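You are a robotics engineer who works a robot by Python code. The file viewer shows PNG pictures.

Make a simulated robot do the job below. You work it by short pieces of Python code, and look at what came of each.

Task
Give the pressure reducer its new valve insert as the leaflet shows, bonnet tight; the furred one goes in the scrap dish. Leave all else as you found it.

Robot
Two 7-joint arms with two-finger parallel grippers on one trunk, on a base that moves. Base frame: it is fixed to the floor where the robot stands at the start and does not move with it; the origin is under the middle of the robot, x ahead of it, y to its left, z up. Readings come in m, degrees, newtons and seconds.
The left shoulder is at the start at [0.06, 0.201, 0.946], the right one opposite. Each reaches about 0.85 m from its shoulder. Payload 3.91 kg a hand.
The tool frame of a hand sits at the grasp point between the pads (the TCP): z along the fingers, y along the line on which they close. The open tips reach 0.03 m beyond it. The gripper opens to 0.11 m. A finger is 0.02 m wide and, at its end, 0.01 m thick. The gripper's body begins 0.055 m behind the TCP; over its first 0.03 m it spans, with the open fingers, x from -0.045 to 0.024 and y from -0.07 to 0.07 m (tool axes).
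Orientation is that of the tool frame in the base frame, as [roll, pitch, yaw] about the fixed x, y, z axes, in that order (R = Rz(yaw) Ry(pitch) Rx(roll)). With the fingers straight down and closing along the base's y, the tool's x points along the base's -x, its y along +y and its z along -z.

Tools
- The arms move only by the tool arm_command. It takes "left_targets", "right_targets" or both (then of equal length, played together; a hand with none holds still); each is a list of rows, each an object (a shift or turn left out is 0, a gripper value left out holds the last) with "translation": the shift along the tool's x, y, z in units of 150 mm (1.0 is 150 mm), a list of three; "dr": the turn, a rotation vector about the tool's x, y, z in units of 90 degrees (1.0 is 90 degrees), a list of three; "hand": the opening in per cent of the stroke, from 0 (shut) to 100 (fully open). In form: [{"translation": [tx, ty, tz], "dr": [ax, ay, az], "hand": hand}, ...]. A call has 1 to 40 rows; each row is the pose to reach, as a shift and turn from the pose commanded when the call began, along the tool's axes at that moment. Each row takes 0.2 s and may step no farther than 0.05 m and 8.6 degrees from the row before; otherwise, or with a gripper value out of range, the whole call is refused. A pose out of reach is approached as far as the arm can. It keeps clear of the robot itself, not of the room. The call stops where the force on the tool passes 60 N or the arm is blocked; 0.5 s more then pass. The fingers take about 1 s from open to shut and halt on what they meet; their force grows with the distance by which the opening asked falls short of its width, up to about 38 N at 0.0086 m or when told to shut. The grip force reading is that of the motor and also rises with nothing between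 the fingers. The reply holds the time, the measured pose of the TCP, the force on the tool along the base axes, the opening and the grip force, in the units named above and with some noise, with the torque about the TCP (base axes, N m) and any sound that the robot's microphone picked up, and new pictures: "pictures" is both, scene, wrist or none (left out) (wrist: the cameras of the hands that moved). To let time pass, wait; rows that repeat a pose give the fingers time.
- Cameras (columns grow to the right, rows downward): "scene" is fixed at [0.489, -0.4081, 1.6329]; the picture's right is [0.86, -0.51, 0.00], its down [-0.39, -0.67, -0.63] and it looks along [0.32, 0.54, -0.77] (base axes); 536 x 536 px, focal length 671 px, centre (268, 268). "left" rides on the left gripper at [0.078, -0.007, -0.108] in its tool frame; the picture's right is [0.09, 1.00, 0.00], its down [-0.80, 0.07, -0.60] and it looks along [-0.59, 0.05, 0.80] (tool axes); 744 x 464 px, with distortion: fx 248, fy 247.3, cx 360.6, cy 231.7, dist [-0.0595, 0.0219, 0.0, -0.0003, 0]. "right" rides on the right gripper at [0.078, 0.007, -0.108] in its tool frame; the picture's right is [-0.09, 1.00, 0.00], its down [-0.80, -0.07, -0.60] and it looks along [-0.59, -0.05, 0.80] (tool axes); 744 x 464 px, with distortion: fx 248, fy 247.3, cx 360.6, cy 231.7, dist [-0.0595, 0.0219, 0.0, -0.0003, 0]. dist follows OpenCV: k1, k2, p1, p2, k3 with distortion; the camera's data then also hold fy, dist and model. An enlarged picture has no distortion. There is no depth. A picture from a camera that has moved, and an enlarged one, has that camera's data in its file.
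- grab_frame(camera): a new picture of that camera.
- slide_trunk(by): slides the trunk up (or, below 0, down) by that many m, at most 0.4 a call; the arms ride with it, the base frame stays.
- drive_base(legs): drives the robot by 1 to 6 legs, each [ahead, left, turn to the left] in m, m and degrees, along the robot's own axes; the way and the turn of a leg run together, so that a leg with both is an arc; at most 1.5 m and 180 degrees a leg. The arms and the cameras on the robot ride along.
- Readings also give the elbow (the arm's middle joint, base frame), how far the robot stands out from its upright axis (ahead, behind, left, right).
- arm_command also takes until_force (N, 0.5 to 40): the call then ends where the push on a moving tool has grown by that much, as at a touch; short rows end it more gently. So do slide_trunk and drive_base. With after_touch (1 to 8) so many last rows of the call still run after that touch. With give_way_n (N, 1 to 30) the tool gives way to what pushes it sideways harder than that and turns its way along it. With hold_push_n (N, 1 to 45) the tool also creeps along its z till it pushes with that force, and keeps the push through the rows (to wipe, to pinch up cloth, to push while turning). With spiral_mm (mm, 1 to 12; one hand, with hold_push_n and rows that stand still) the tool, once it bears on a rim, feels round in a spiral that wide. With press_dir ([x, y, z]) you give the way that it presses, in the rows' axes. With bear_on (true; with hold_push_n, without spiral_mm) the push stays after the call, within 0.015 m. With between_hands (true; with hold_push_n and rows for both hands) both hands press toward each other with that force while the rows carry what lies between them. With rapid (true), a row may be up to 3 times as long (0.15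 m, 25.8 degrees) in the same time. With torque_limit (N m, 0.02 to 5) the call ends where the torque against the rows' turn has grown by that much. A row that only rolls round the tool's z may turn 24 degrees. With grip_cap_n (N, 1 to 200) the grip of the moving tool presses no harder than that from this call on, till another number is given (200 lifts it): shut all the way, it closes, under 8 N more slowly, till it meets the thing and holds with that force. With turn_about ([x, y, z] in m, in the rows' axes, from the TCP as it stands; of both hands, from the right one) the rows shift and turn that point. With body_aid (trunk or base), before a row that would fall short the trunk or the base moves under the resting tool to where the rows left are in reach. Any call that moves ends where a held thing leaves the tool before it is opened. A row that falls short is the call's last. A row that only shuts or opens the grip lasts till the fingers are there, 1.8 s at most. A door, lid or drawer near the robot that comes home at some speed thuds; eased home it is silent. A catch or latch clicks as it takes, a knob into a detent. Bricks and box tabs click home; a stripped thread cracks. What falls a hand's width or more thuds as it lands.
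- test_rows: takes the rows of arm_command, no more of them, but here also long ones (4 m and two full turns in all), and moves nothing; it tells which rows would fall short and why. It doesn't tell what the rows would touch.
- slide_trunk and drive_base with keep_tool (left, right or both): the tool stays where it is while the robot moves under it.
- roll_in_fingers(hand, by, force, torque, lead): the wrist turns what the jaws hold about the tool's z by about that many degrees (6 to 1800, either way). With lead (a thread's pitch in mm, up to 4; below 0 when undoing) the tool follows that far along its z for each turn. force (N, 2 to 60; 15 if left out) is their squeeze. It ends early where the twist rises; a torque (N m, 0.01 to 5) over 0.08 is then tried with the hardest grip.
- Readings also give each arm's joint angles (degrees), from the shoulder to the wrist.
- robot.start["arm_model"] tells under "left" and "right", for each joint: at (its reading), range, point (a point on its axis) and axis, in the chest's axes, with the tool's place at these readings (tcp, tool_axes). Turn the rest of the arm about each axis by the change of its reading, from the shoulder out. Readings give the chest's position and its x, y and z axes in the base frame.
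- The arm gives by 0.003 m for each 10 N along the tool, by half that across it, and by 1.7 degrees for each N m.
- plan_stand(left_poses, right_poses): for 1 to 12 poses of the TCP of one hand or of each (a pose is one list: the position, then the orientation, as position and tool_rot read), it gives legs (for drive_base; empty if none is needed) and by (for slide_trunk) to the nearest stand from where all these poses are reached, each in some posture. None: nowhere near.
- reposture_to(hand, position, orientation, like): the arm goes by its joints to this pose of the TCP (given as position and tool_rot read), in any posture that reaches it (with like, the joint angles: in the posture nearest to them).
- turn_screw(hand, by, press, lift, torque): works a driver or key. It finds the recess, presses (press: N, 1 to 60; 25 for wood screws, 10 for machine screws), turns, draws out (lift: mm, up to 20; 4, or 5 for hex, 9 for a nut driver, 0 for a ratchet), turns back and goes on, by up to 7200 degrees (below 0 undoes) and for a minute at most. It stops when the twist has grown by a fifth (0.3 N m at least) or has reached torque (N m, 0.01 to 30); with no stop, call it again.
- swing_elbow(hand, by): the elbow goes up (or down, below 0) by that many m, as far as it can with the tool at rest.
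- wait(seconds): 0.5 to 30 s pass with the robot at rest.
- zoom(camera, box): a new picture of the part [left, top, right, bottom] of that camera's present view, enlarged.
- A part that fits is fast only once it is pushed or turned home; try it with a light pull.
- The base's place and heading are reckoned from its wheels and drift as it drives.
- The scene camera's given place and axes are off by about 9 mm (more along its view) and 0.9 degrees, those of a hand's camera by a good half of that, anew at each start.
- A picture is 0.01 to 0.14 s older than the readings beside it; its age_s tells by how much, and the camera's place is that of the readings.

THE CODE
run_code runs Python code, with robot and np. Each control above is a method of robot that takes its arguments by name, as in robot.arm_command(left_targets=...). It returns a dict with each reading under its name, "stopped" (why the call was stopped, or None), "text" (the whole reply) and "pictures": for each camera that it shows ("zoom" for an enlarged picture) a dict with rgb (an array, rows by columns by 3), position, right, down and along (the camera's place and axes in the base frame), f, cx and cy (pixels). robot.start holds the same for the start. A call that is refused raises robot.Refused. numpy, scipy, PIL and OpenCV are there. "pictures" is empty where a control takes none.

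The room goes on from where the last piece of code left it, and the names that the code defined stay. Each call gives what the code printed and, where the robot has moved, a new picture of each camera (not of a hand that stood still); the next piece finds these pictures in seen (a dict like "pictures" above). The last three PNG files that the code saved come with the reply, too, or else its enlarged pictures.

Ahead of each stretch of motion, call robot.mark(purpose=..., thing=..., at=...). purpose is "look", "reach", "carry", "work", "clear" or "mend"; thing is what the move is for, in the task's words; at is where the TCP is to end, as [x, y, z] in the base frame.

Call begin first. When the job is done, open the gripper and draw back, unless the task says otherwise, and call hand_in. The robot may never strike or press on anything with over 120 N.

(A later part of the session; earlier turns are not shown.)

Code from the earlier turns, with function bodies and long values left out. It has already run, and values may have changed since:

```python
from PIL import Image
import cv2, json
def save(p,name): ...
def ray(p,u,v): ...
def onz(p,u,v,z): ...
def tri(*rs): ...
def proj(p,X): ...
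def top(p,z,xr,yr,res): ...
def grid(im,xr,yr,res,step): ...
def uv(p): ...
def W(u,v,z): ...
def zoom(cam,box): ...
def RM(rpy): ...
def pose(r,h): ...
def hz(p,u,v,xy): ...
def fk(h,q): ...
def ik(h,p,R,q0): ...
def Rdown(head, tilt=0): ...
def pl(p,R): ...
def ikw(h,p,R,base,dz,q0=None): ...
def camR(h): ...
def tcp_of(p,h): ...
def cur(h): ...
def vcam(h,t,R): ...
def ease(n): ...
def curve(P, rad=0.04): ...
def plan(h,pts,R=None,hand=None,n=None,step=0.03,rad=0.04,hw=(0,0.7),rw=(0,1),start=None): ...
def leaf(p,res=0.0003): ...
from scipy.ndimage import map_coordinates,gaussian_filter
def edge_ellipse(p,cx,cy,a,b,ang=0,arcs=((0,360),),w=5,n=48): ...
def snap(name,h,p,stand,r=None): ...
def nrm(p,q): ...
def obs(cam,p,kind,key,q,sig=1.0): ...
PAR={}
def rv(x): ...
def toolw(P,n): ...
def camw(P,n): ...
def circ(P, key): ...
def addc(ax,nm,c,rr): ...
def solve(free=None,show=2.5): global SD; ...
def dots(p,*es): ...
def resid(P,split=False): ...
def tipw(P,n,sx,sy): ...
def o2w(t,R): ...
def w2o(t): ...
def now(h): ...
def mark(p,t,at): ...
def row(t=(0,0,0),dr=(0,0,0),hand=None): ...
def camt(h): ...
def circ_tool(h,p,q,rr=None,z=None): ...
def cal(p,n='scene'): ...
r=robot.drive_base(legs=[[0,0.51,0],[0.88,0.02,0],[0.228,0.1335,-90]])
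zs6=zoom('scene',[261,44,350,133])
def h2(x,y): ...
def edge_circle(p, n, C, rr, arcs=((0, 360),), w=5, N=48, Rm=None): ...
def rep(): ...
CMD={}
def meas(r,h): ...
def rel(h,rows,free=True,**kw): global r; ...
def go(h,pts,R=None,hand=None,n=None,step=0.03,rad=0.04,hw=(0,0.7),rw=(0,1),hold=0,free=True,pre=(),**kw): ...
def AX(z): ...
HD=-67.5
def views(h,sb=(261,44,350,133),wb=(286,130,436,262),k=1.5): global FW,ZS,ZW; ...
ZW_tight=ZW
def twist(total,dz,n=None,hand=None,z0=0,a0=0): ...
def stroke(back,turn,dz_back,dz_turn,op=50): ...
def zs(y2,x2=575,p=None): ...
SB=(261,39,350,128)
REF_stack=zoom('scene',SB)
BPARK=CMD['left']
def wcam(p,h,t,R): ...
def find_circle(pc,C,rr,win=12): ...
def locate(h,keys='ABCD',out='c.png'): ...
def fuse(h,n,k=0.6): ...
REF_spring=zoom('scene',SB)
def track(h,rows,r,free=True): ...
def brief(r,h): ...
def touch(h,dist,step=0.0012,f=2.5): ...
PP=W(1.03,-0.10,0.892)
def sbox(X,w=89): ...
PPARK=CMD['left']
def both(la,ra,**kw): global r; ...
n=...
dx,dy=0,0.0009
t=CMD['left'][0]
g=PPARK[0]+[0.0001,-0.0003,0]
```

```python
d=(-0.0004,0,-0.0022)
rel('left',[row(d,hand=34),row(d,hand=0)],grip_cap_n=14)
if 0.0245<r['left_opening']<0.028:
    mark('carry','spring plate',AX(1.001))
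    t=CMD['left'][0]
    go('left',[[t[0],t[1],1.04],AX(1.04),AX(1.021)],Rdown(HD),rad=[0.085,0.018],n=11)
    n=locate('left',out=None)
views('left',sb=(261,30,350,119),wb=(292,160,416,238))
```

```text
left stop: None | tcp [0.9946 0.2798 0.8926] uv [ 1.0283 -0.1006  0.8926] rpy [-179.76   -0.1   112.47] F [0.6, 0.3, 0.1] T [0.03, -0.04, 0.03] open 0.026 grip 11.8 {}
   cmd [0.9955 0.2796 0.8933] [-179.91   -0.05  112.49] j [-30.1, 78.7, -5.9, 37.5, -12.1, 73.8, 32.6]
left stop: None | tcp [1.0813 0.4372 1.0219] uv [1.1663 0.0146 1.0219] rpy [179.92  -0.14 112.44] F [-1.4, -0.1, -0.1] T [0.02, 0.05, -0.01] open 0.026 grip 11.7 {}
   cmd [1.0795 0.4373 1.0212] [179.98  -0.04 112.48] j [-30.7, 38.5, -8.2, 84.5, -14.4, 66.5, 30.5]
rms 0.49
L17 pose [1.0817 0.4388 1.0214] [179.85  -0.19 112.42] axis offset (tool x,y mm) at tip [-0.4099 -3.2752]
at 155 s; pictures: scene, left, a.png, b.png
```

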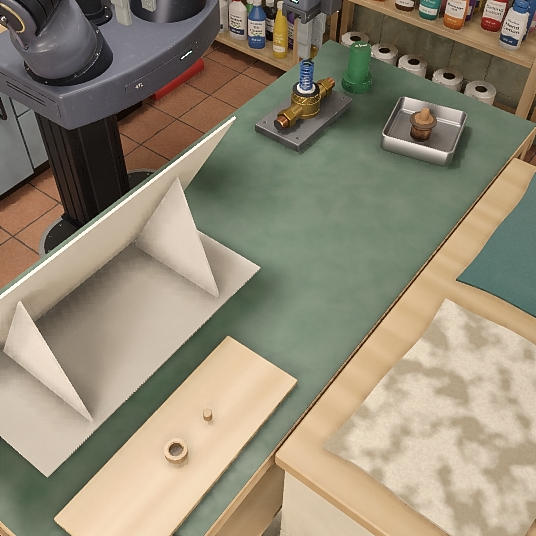

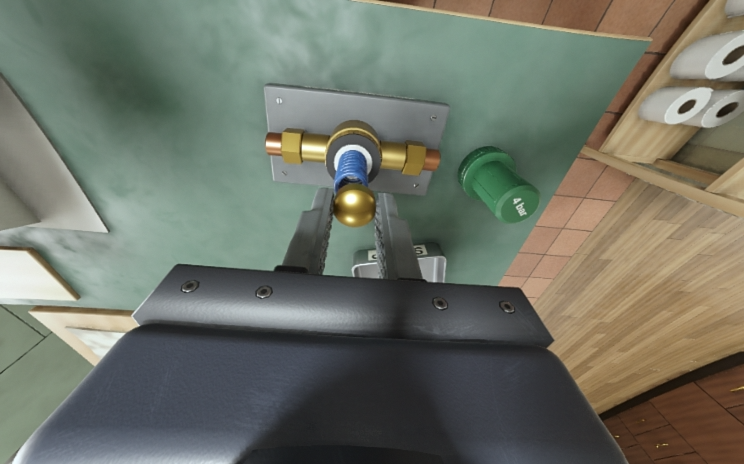

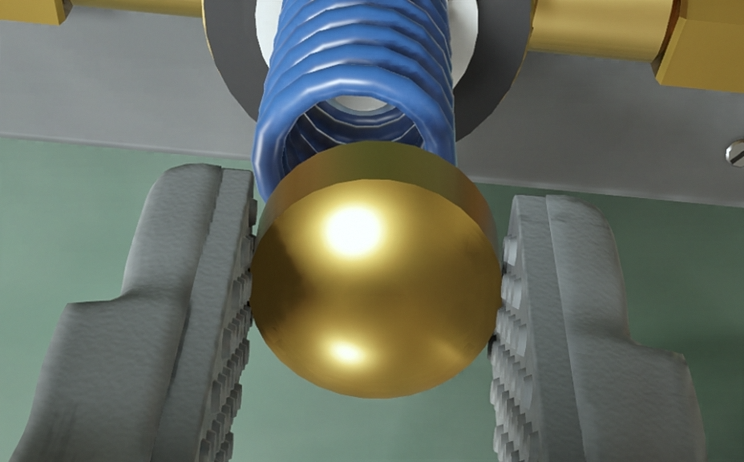

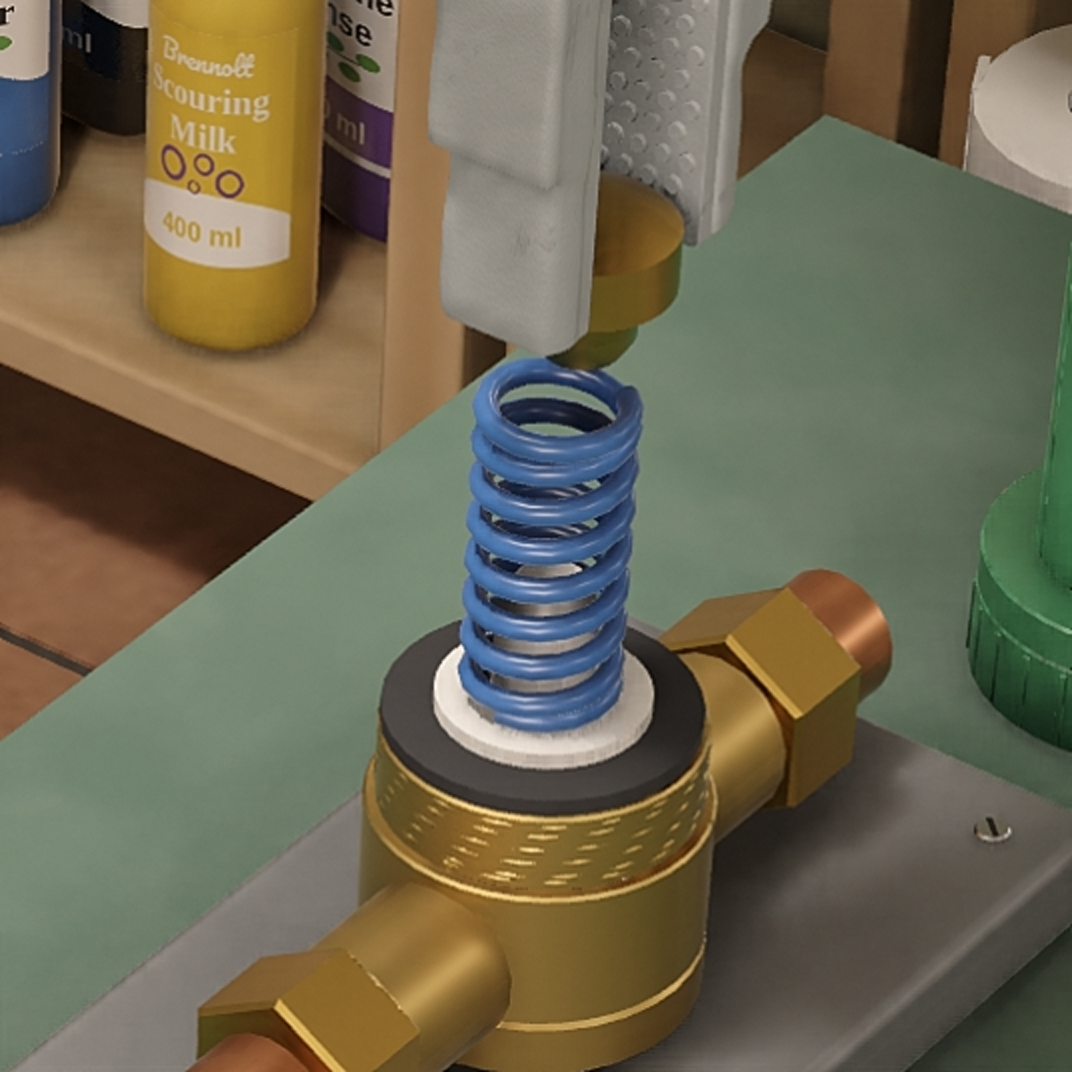

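```python
fuse('left',n)
rel('left',[row((0.0002,-0.002,0.003)),row((0.0003,-0.0028,0.0055))])
n=locate('left',out=None)
views('left',sb=(261,30,350,119),wb=(292,150,416,228))
```

```text
left stop: None | tcp [1.0784 0.4367 1.0159] uv [1.1634 0.0151 1.0159] rpy [179.81  -0.26 112.45] F [0.2, 0.4, -0.7] T [-0.01, -0.04, -0.01] open 0.026 grip 11.3 {}
   cmd [1.0782 0.4372 1.0158] [179.88  -0.16 112.45] j [-30.9, 39.1, -8.1, 84.7, -14.4, 65.8, 31.0]
rms 0.49
L18 pose [1.0778 0.4377 1.0161] [179.81  -0.28 112.43] axis offset (tool x,y mm) at tip [-0.9557  0.6704]
at 155 s; pictures: scene, left, a.png, b.png
```

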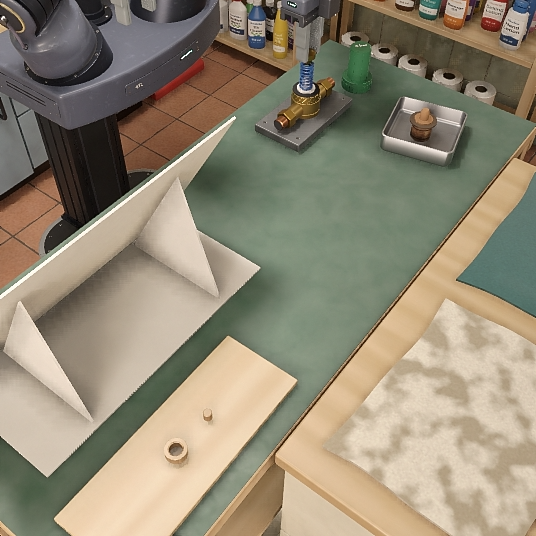

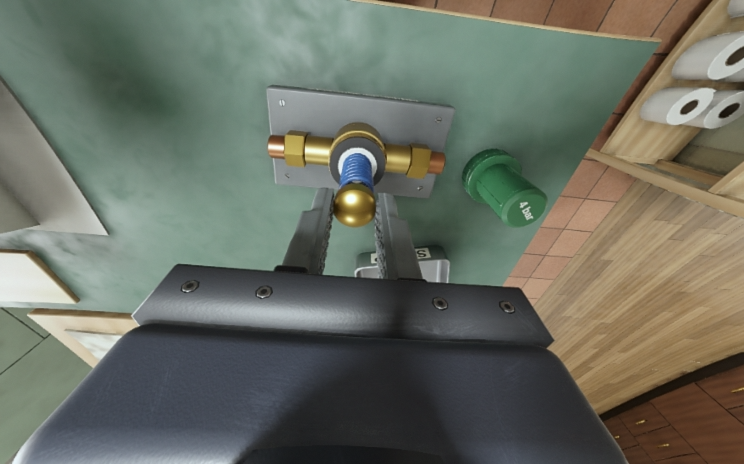

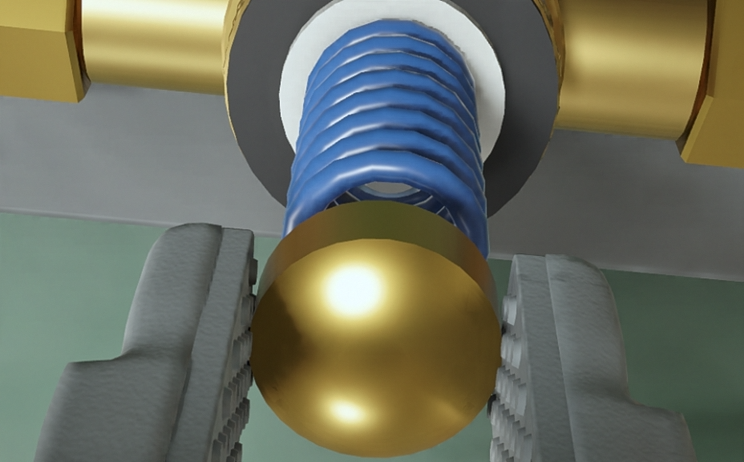

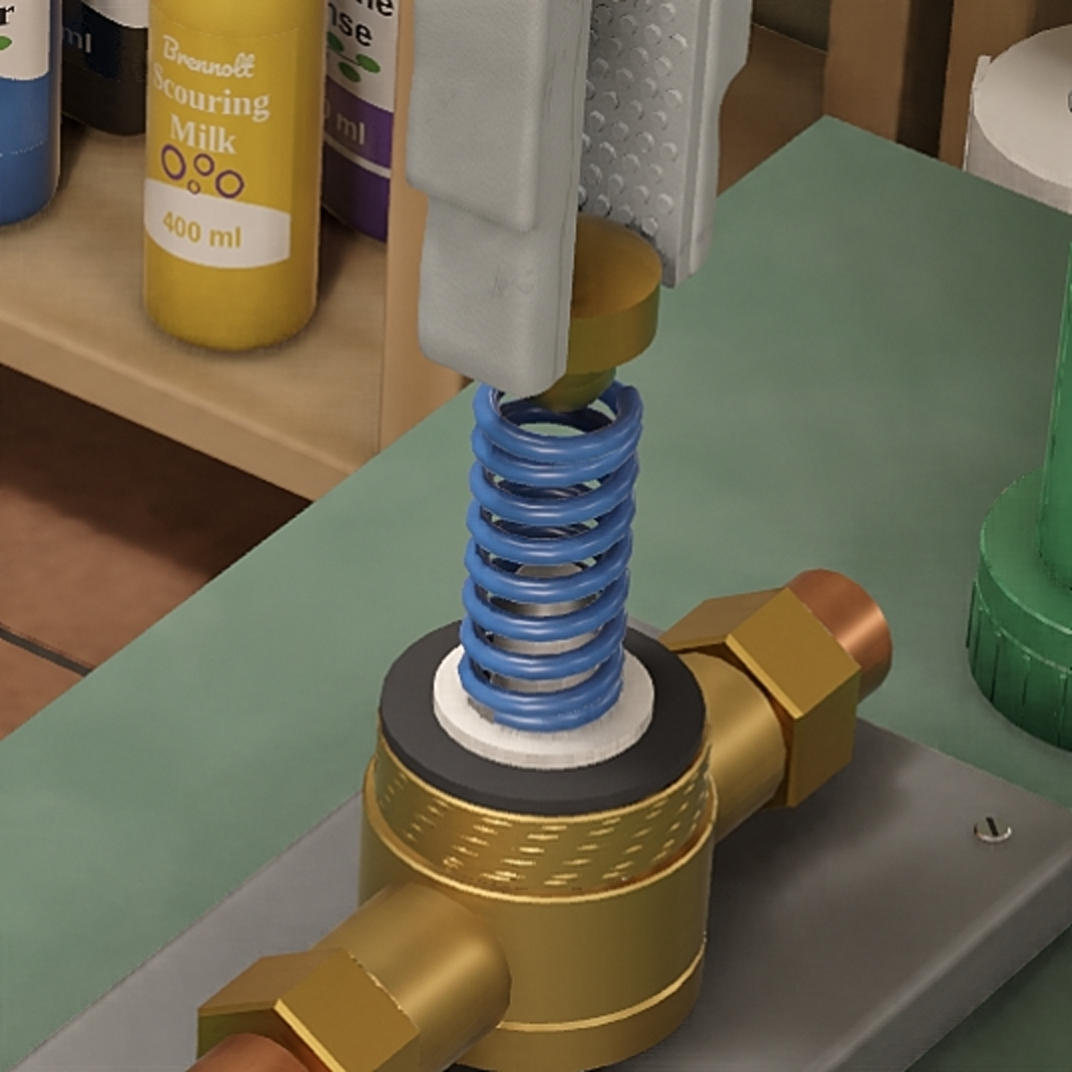

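```python
fuse('left',n)
rel('left',[row((0,0,z)) for z in(0.003,0.006,0.009,0.012,0.014,0.016,0.0175,0.019,0.0205)],until_force=5,free=False)
views('left',sb=SB,wb=(292,150,416,228))
Image.fromarray(np.hstack([REF_stack['rgb'],ZS['rgb']])).save('b.png')
```

```text
left stop: stopped in row 7 (left hand): the force on the tool changed by as much as was asked; the commanded pose now li | tcp [1.0769 0.438  1.0032] uv [1.1625 0.0169 1.0032] rpy [179.8   -0.28 112.43] F [1.3, 0.1, 0.7] T [-0.02, -0.03, 0.02] open 0.026 grip 11.4 {}
   cmd [1.078  0.4376 1.0032] [179.84  -0.23 112.43] j [-30.7, 40.0, -8.2, 85.8, -14.6, 63.7, 31.2]
at 157 s; pictures: scene, left, a.png, b.png
```

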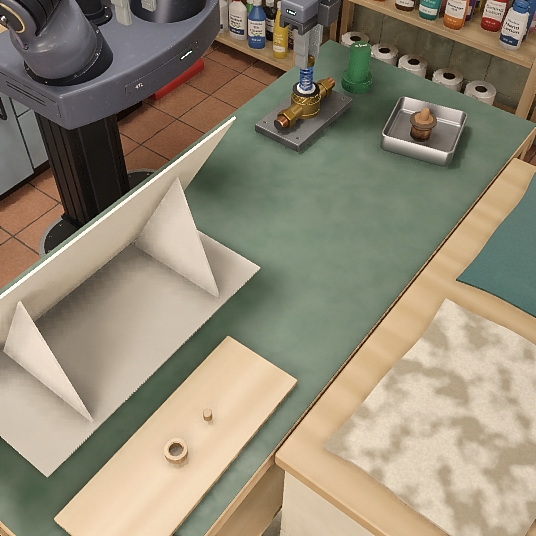

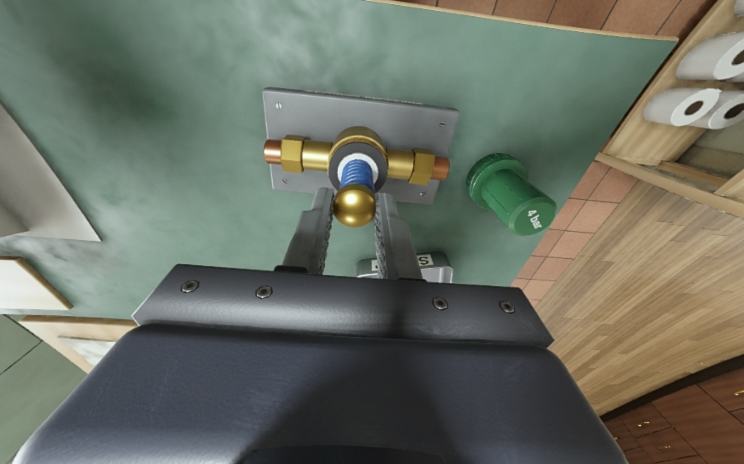

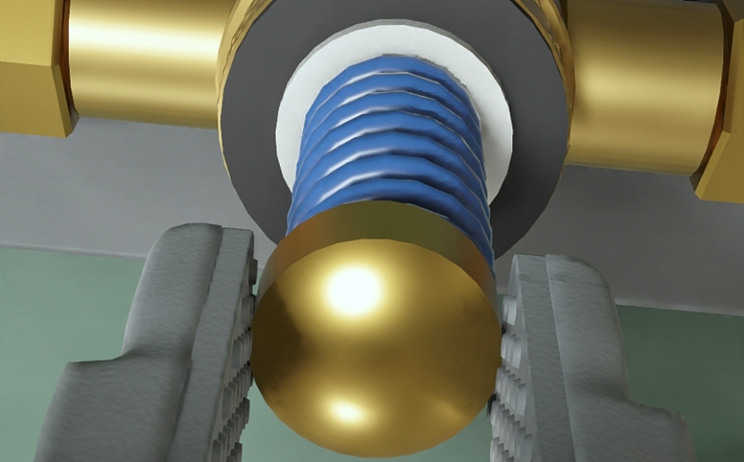

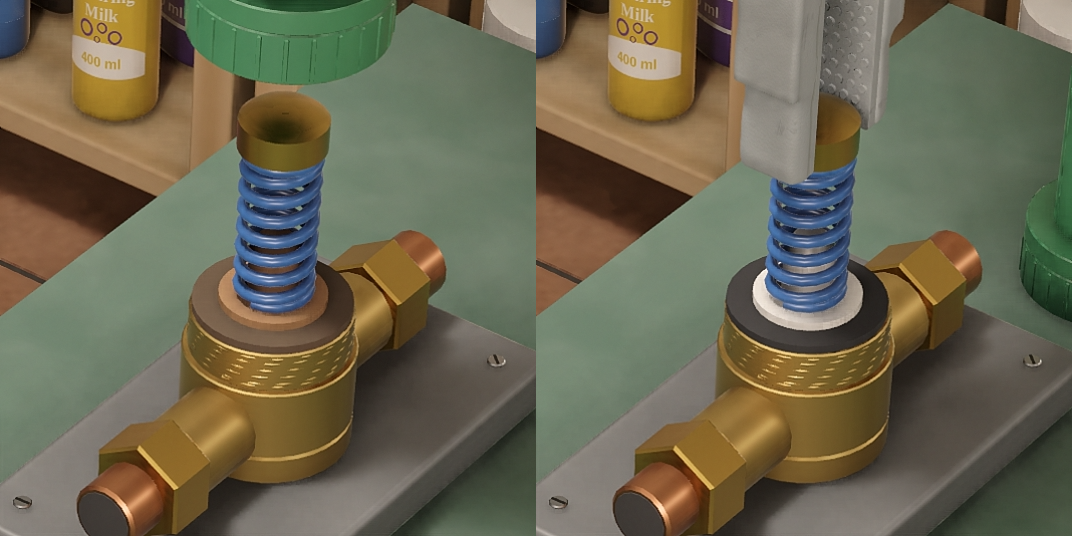

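```python
t=CMD['left'][0];g=BPARK[0]+[0.0003,0.0004,0]
mark('clear','spring plate',t+[0,0,0.03])
rel('left',[row(hand=42)])
mark('reach','bonnet',g)
go('left',[[t[0],t[1],1.045],g+[0,0,0.118],g],Rdown(HD+50),hand=58,hw=(0.1,0.5),rw=(0.1,0.8),rad=[0.022,0.05],n=13)
views('left',sb=sbox(g-[0,0,0.025]),wb=(286,130,436,262))
Image.fromarray(np.vstack([ZW_tight['rgb'],ZW['rgb']])).save('a.png')
Image.fromarray(np.hstack([REF_stack['rgb'],zoom('scene',SB)['rgb']])).save('c.png')
```

```text
left stop: None | tcp [1.077  0.436  1.0036] uv [1.1618 0.015  1.0036] rpy [179.73  -0.32 112.4 ] F [0.6, -0.2, 0.4] T [-0.03, -0.01, 0.0] open 0.0462 grip 0.0 {'left_mean force': [0.15, -0.19, 0.14], 'right_mean force': [0.19, 0.23, 0.29]}
   cmd [1.0777 0.4371 1.0033] [179.8   -0.26 112.42] j [-30.7, 40.2, -8.2, 85.5, -14.5, 64.0, 31.2]
left stop: None | tcp [1.2289 0.4785 0.9159] uv [ 1.3188 -0.0006  0.9159] rpy [-179.99   -0.02  162.63] F [-0.3, 0.6, -0.4] T [0.0, -0.02, -0.02] open 0.0619 grip 0.1 {}
   cmd [1.2298 0.4789 0.9168] [-180.     -0.01  162.53] j [-18.0, 41.5, -21.7, 92.7, -7.8, 48.5, 56.4]
at 161 s; pictures: scene, left, b.png, a.png, c.png
```

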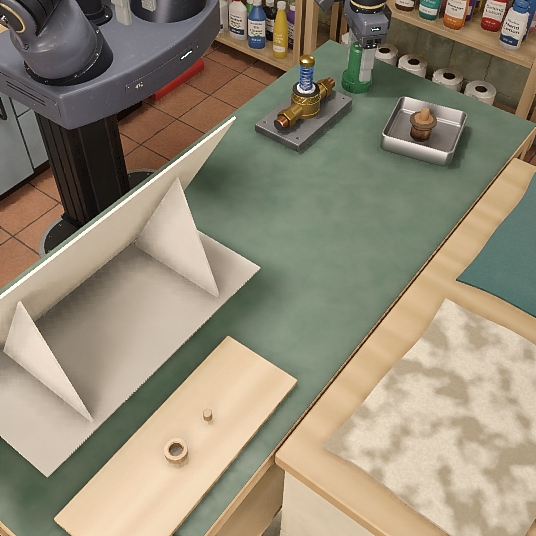

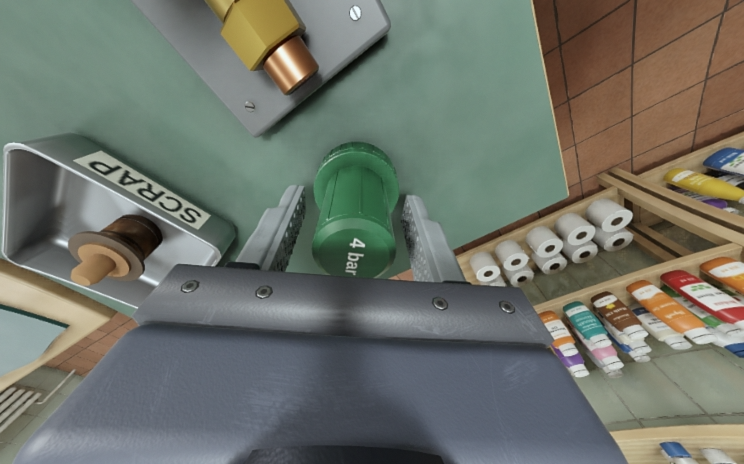

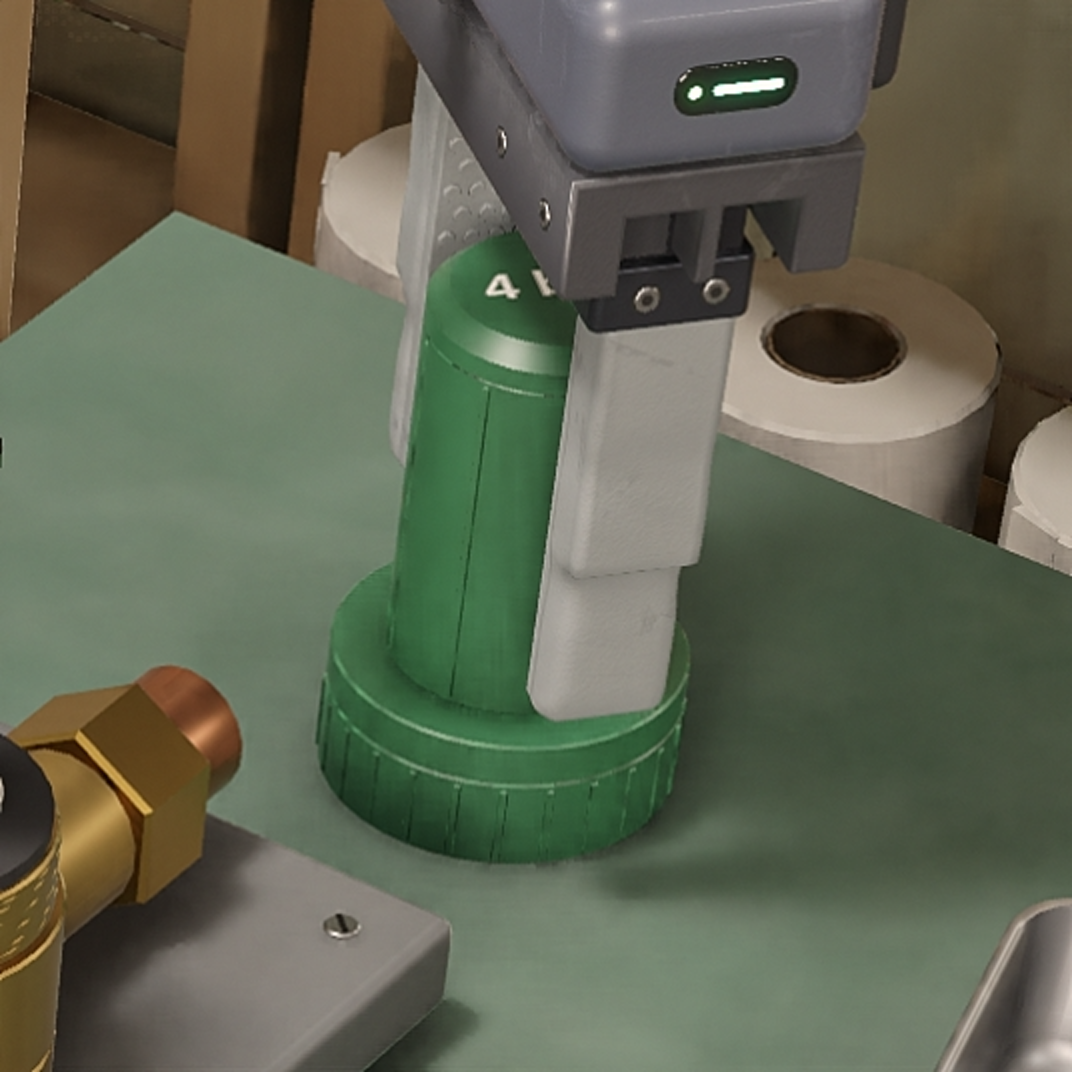

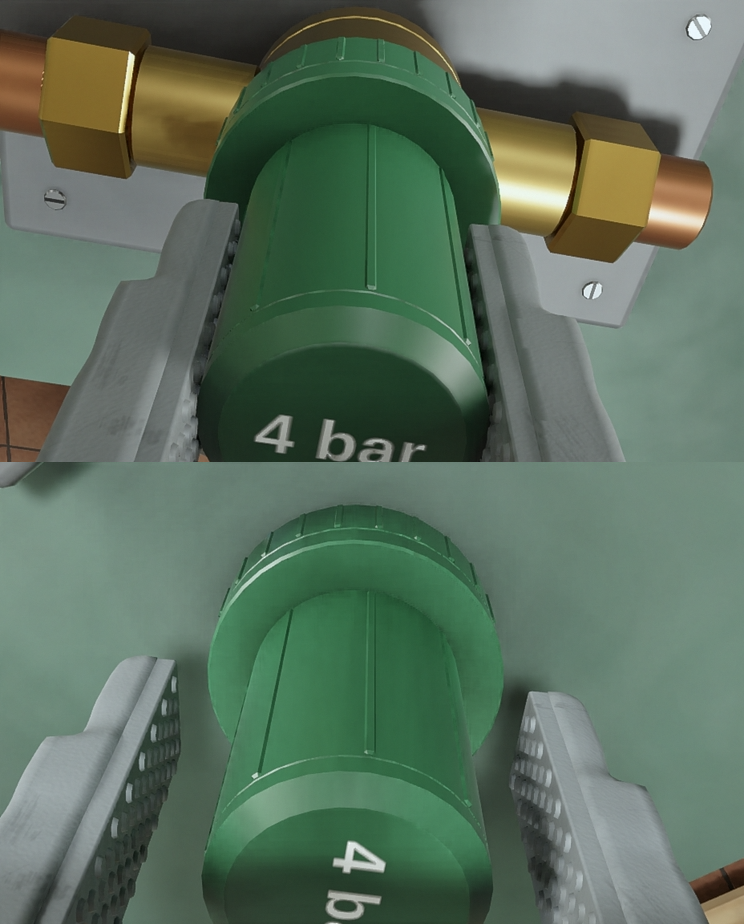

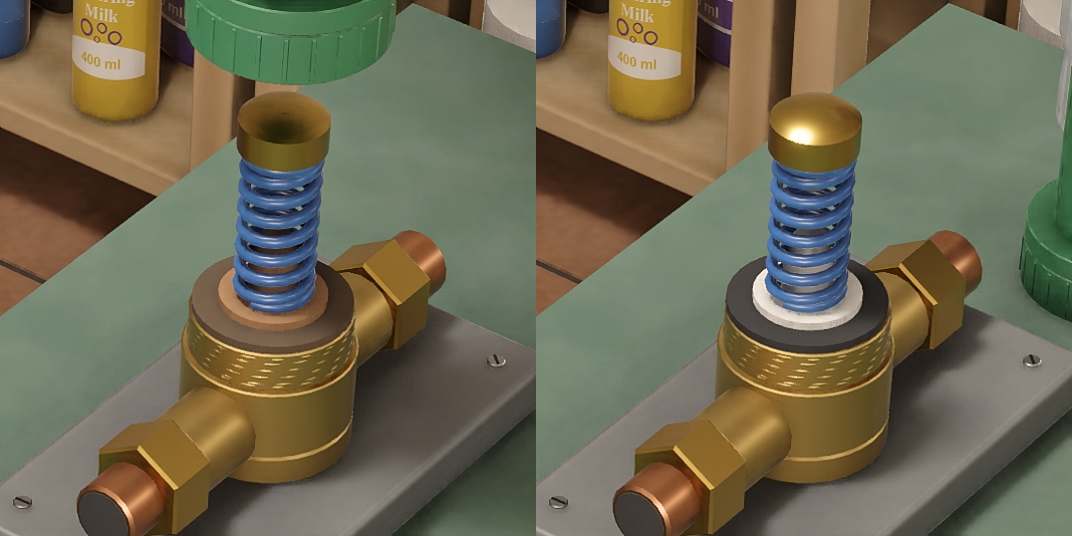

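```python
d=(-0.0003,0.0005,0)
rel('left',[row(d,hand=48),row(d,hand=0)],grip_cap_n=200)
if 0.038<r['left_opening']<0.042:
    mark('carry','bonnet',AX(0.978))
    t=CMD['left'][0]
    go('left',[[t[0],t[1],1.085],AX(1.085),AX(1.048)],Rdown(HD+105),rad=[0.07,0.022],rw=(0.05,0.9),n=13)
    n=locate('left',keys='AC',out='c.png')
views('left',sb=(261,30,350,119),wb=(286,130,436,262))
```

```text
left stop: None | tcp [1.2304 0.4778 0.9172] uv [ 1.32   -0.0018  0.9172] rpy [-179.65    0.12  162.62] F [0.3, -0.1, 0.0] T [0.02, 0.01, 0.01] open 0.0402 grip 38.2 {}
   cmd [1.2303 0.4789 0.9169] [-179.91    0.03  162.55] j [-17.9, 41.3, -21.7, 92.9, -7.8, 48.2, 56.3]
left stop: None | tcp [1.0776 0.439  1.0483] uv [1.1634 0.0176 1.0483] rpy [-179.87   -0.07 -142.62] F [-0.2, -0.6, -0.6] T [0.01, 0.0, -0.01] open 0.0403 grip 37.8 {}
   cmd [1.0785 0.4377 1.0481] [-179.97   -0.02 -142.53] j [-46.7, 39.9, -31.4, 82.7, 0.8, 68.9, 124.7]
rms 0.48
L19 pose [1.0773 0.4398 1.0485] [-179.89   -0.04 -142.6 ] axis offset (tool x,y mm) at tip [ 0.2719 -2.8997]
at 165 s; pictures: scene, left, c.png, a.png, b.png
```

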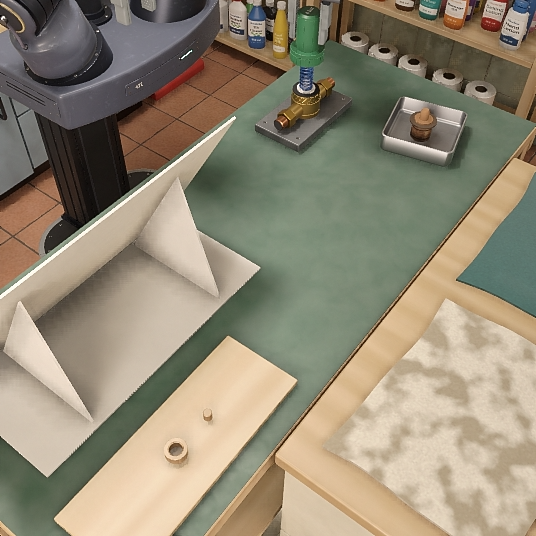

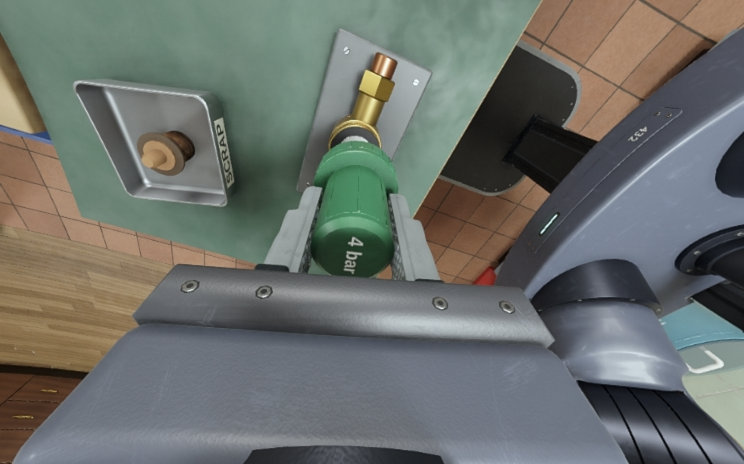

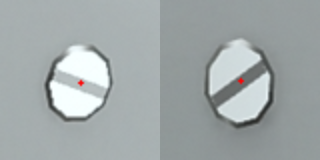

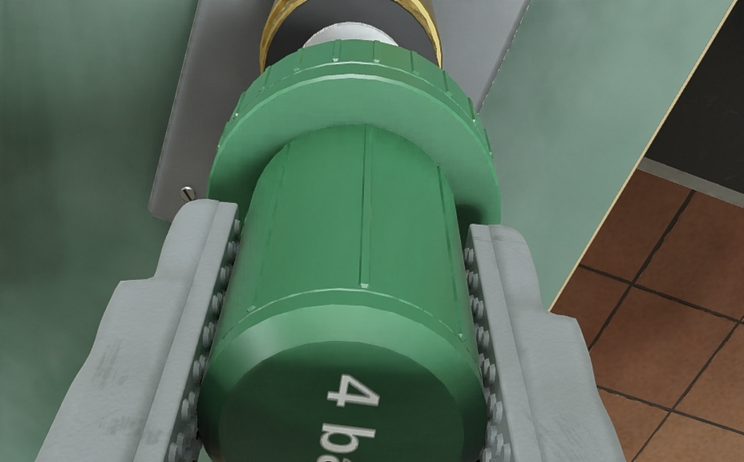

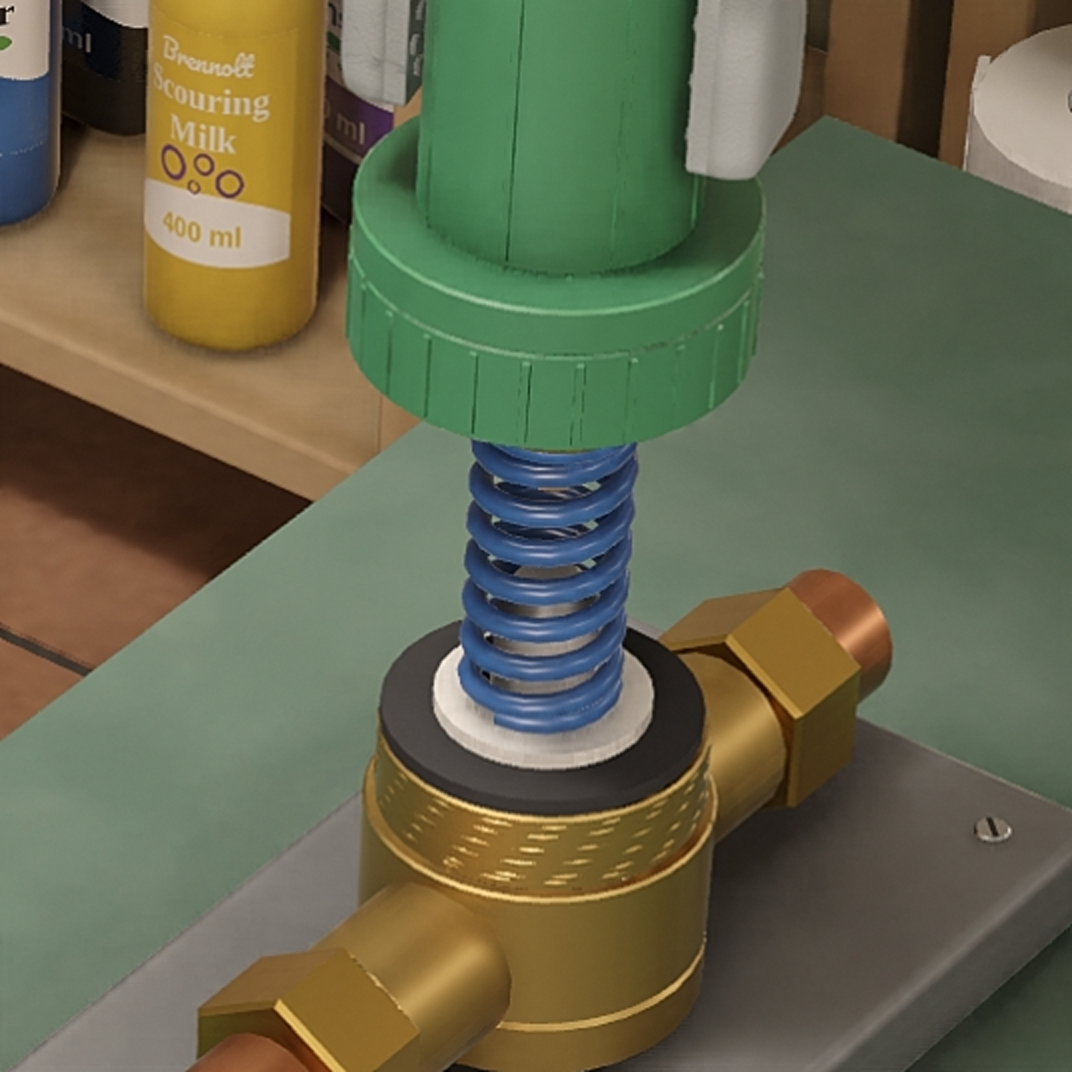

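```python
fuse('left',n)
rel('left',[row((0.0002,-0.0019,z)) for z in np.linspace(0.005,0.056,11)],until_force=6)
n=locate('left',keys='AC',out=None)
views('left',sb=SB,wb=(286,130,436,262))
t,R=toolw(PAR,n)
im=dots(ZS,edge_circle(ZS,'scene',AX(t[2]-0.0665),0.0297,w=0,arcs=((-90,90),)))
Image.fromarray(cv2.resize(im,None,fx=2,fy=2,interpolation=cv2.INTER_CUBIC)).save('b.png')
```

```text
left stop: None | tcp [1.0791 0.4354 0.9917] uv [1.1635 0.0136 0.9917] rpy [-179.94   -0.03 -142.62] F [0.1, -1.2, -0.1] T [0.0, 0.0, 0.01] open 0.0403 grip 37.9 {}
   cmd [1.0789 0.4368 0.9921] [-179.93   -0.03 -142.58] j [-44.2, 44.2, -30.4, 86.6, 2.1, 60.4, 123.5]
rms 0.48
L20 pose [1.0785 0.4364 0.9919] [ 179.99   -0.05 -142.65] axis offset (tool x,y mm) at tip [-0.8497  0.5091]
at 168 s; pictures: scene, left, a.png, b.png
```

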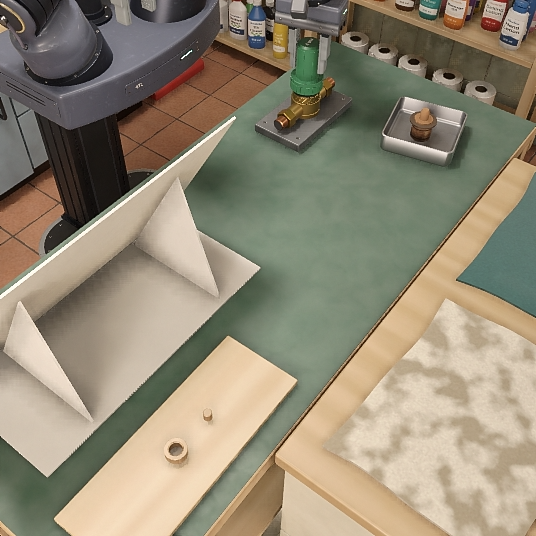

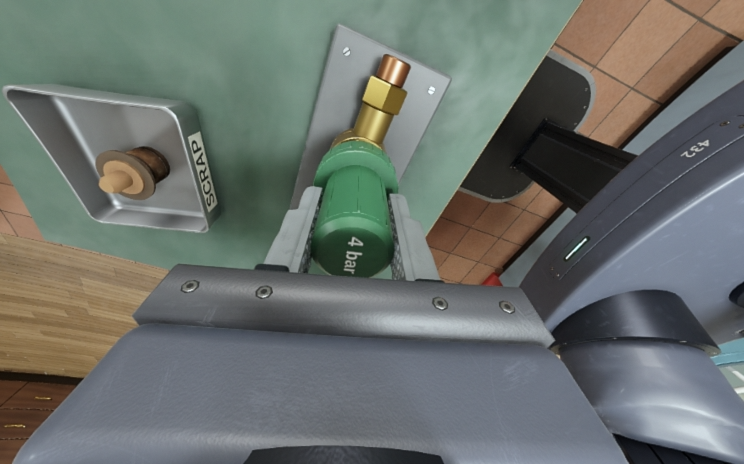

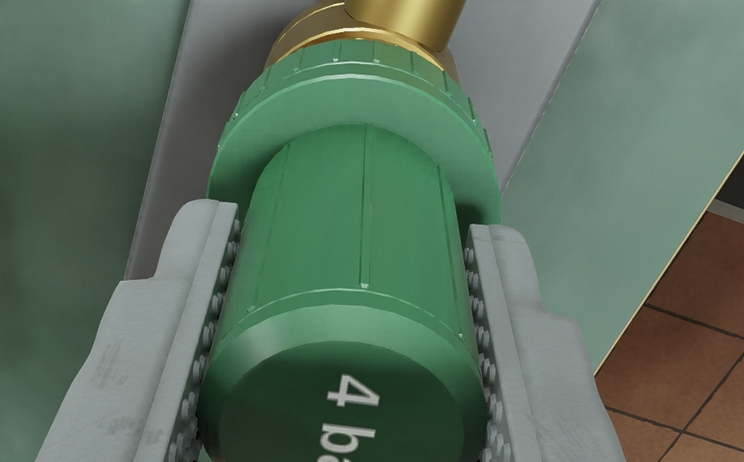

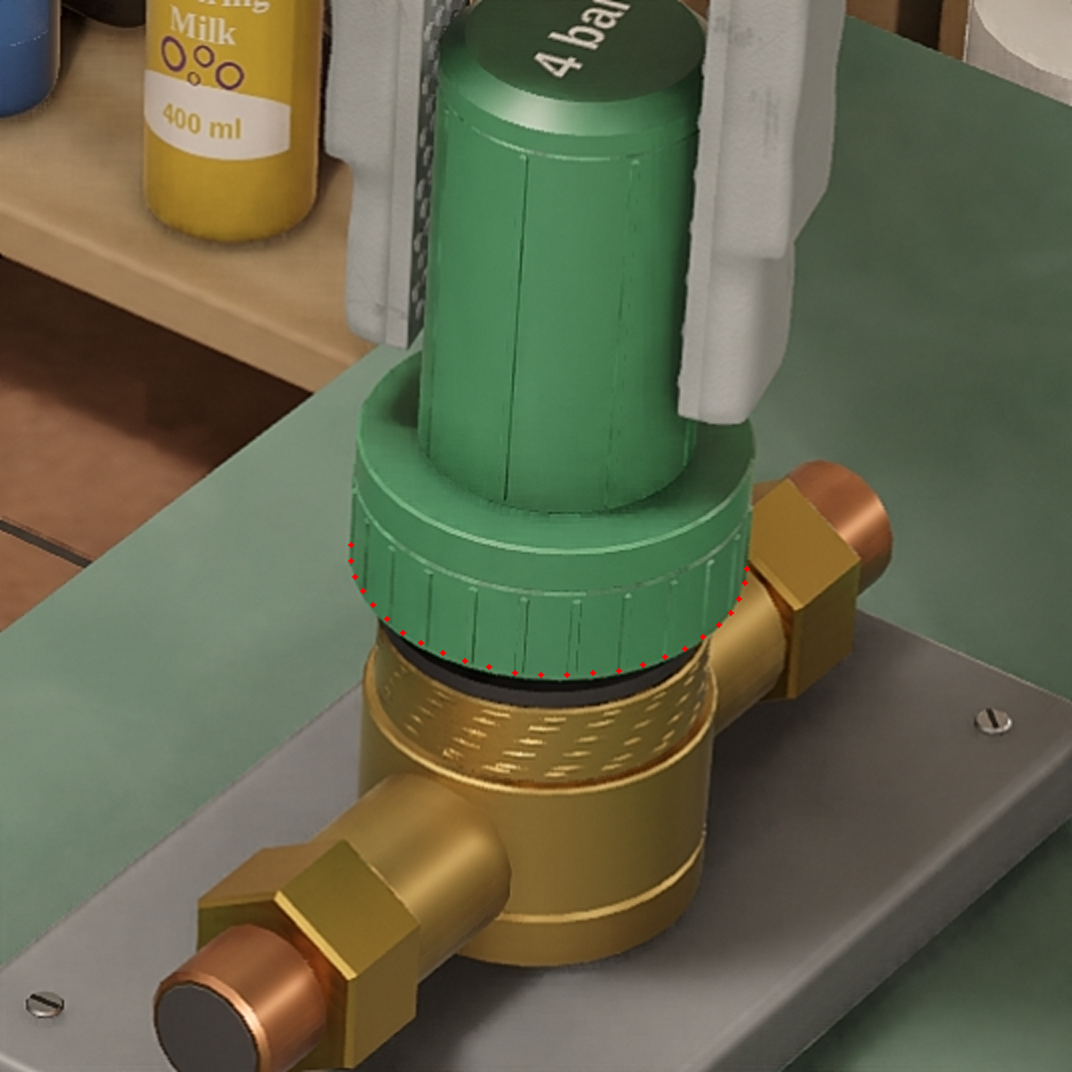

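```python
fuse('left',n)
rel('left',[row((-0.0004,0.0003,z)) for z in(0.003,0.006,0.009,0.011,0.013,0.0145,0.016,0.0175,0.019,0.0205)],until_force=6,free=False)
def bon():
    # bonnet height above its original tight place, from the collar's lower edge
    z=zoom('scene',SB);out=[]
    for p in(zs6,z):
        zz=np.arange(0.898,0.925,0.00005);pc=cal(p);dv=pc['position']-AX(0.9);a0=np.arctan2(dv[1],dv[0]);pr=0
        im=p['rgb'].astype(float);gm=gaussian_filter((im[...,1]-im[...,0])/(im.sum(2)+1),0.6)
        for a in a0+np.radians(np.arange(-10,31,2)):
            q=proj(pc,np.array([AX(x) for x in zz])+0.0297*np.array([np.cos(a),np.sin(a),0]));pr=pr+map_coordinates(gm,[q[:,1],q[:,0]],order=1)/21
        out.append(zz[np.argmax(pr>0.05)])
    print('bonnet above original: %.2f mm'%((out[1]-out[0])*1000));return out[1]-out[0]
bon()
views('left',sb=SB,wb=(286,130,436,262))
```

```text
left stop: stopped in row 7 (left hand): the force on the tool changed by as much as was asked; the commanded pose now li | tcp [1.0794 0.4373 0.9786] uv [1.1646 0.0154 0.9786] rpy [-179.93    0.05 -142.71] F [-0.6, 1.5, -0.4] T [0.0, -0.02, 0.01] open 0.0403 grip 38.0 {}
   cmd [1.0788 0.4368 0.9786] [-179.98   -0.04 -142.62] j [-43.7, 45.2, -30.2, 87.8, 2.4, 58.2, 123.2]
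bonnet above original: 8.05 mm
at 170 s; pictures: scene, left, a.png, b.png
```

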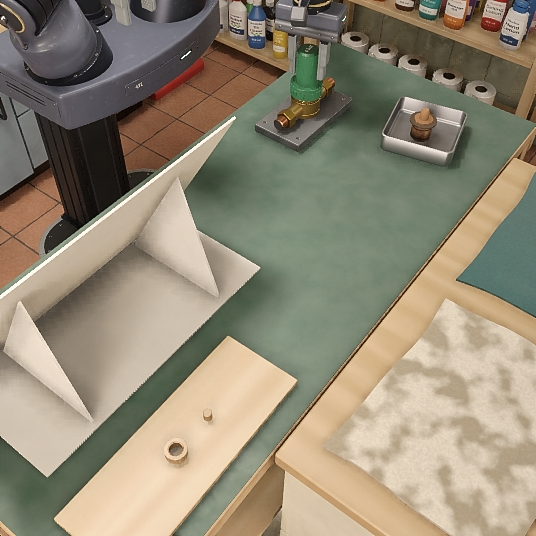

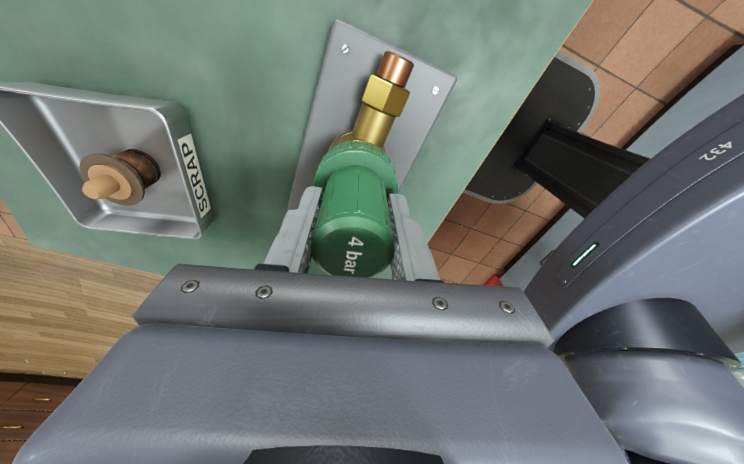

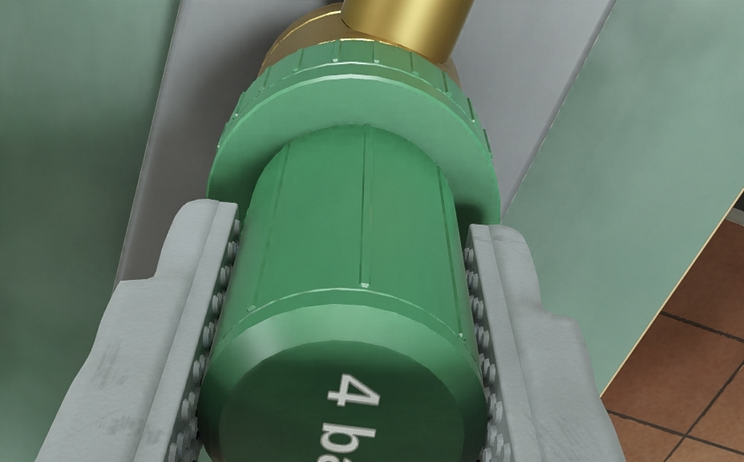

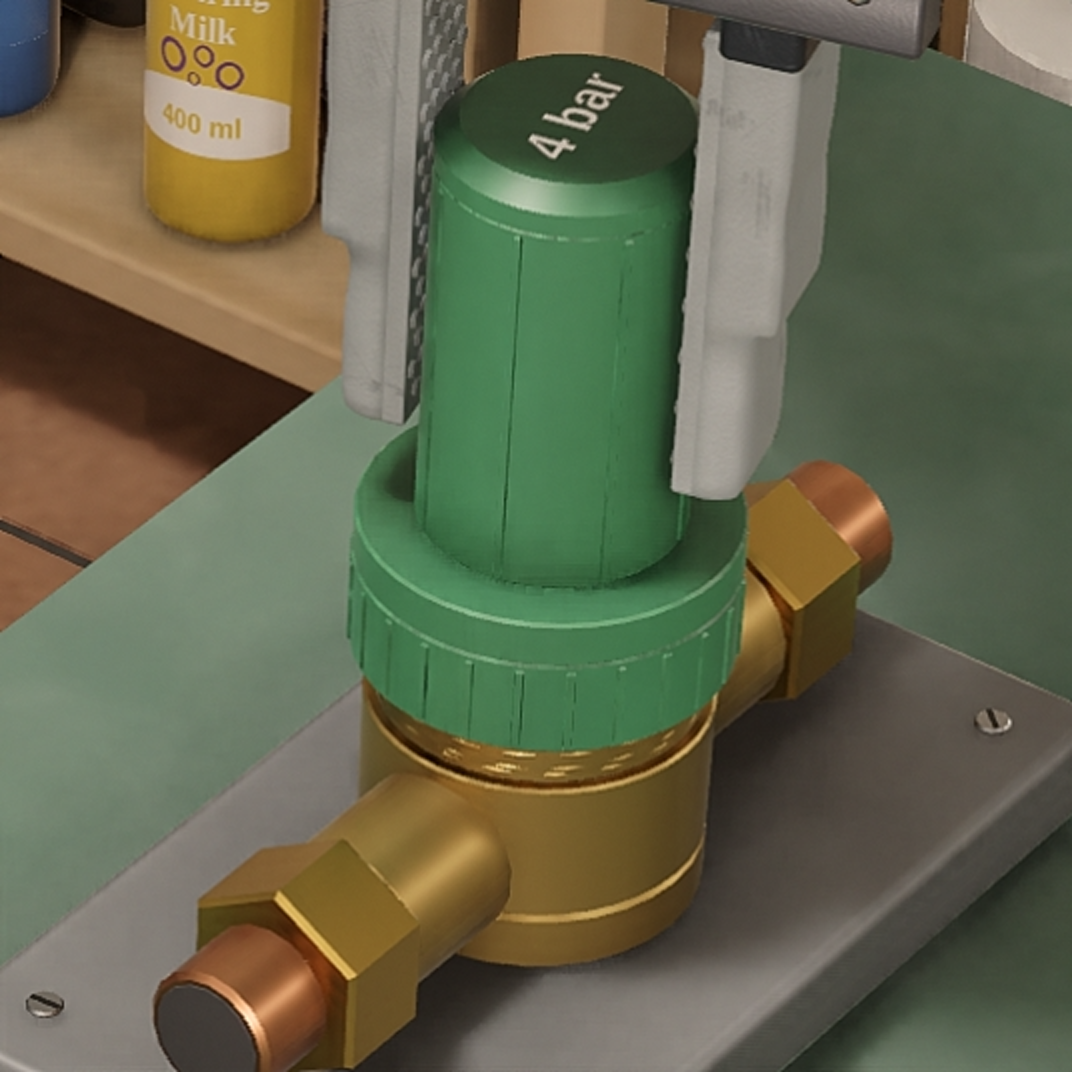

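```python
mark('work','bonnet',AX(0.970))
rows=twist(280,0.0012,z0=0.0018)
rel('left',rows,free=False,torque_limit=0.5)
bon()
views('left',sb=SB,wb=(286,130,436,262))
```

```text
left stop: None | tcp [1.0783 0.4374 0.9774] uv [1.1635 0.0158 0.9774] rpy [-179.91    0.02  -62.81] F [-4.6, 2.2, 1.3] T [0.19, -0.19, 0.05] open 0.0403 grip 37.9 {}
   cmd [1.0788 0.4368 0.9756] [179.96  -0.03 -62.62] j [-3.4, 45.8, 31.7, 87.7, -43.1, 69.3, -124.5]
bonnet above original: 6.50 mm
at 174 s; pictures: scene, left, a.png, b.png
```

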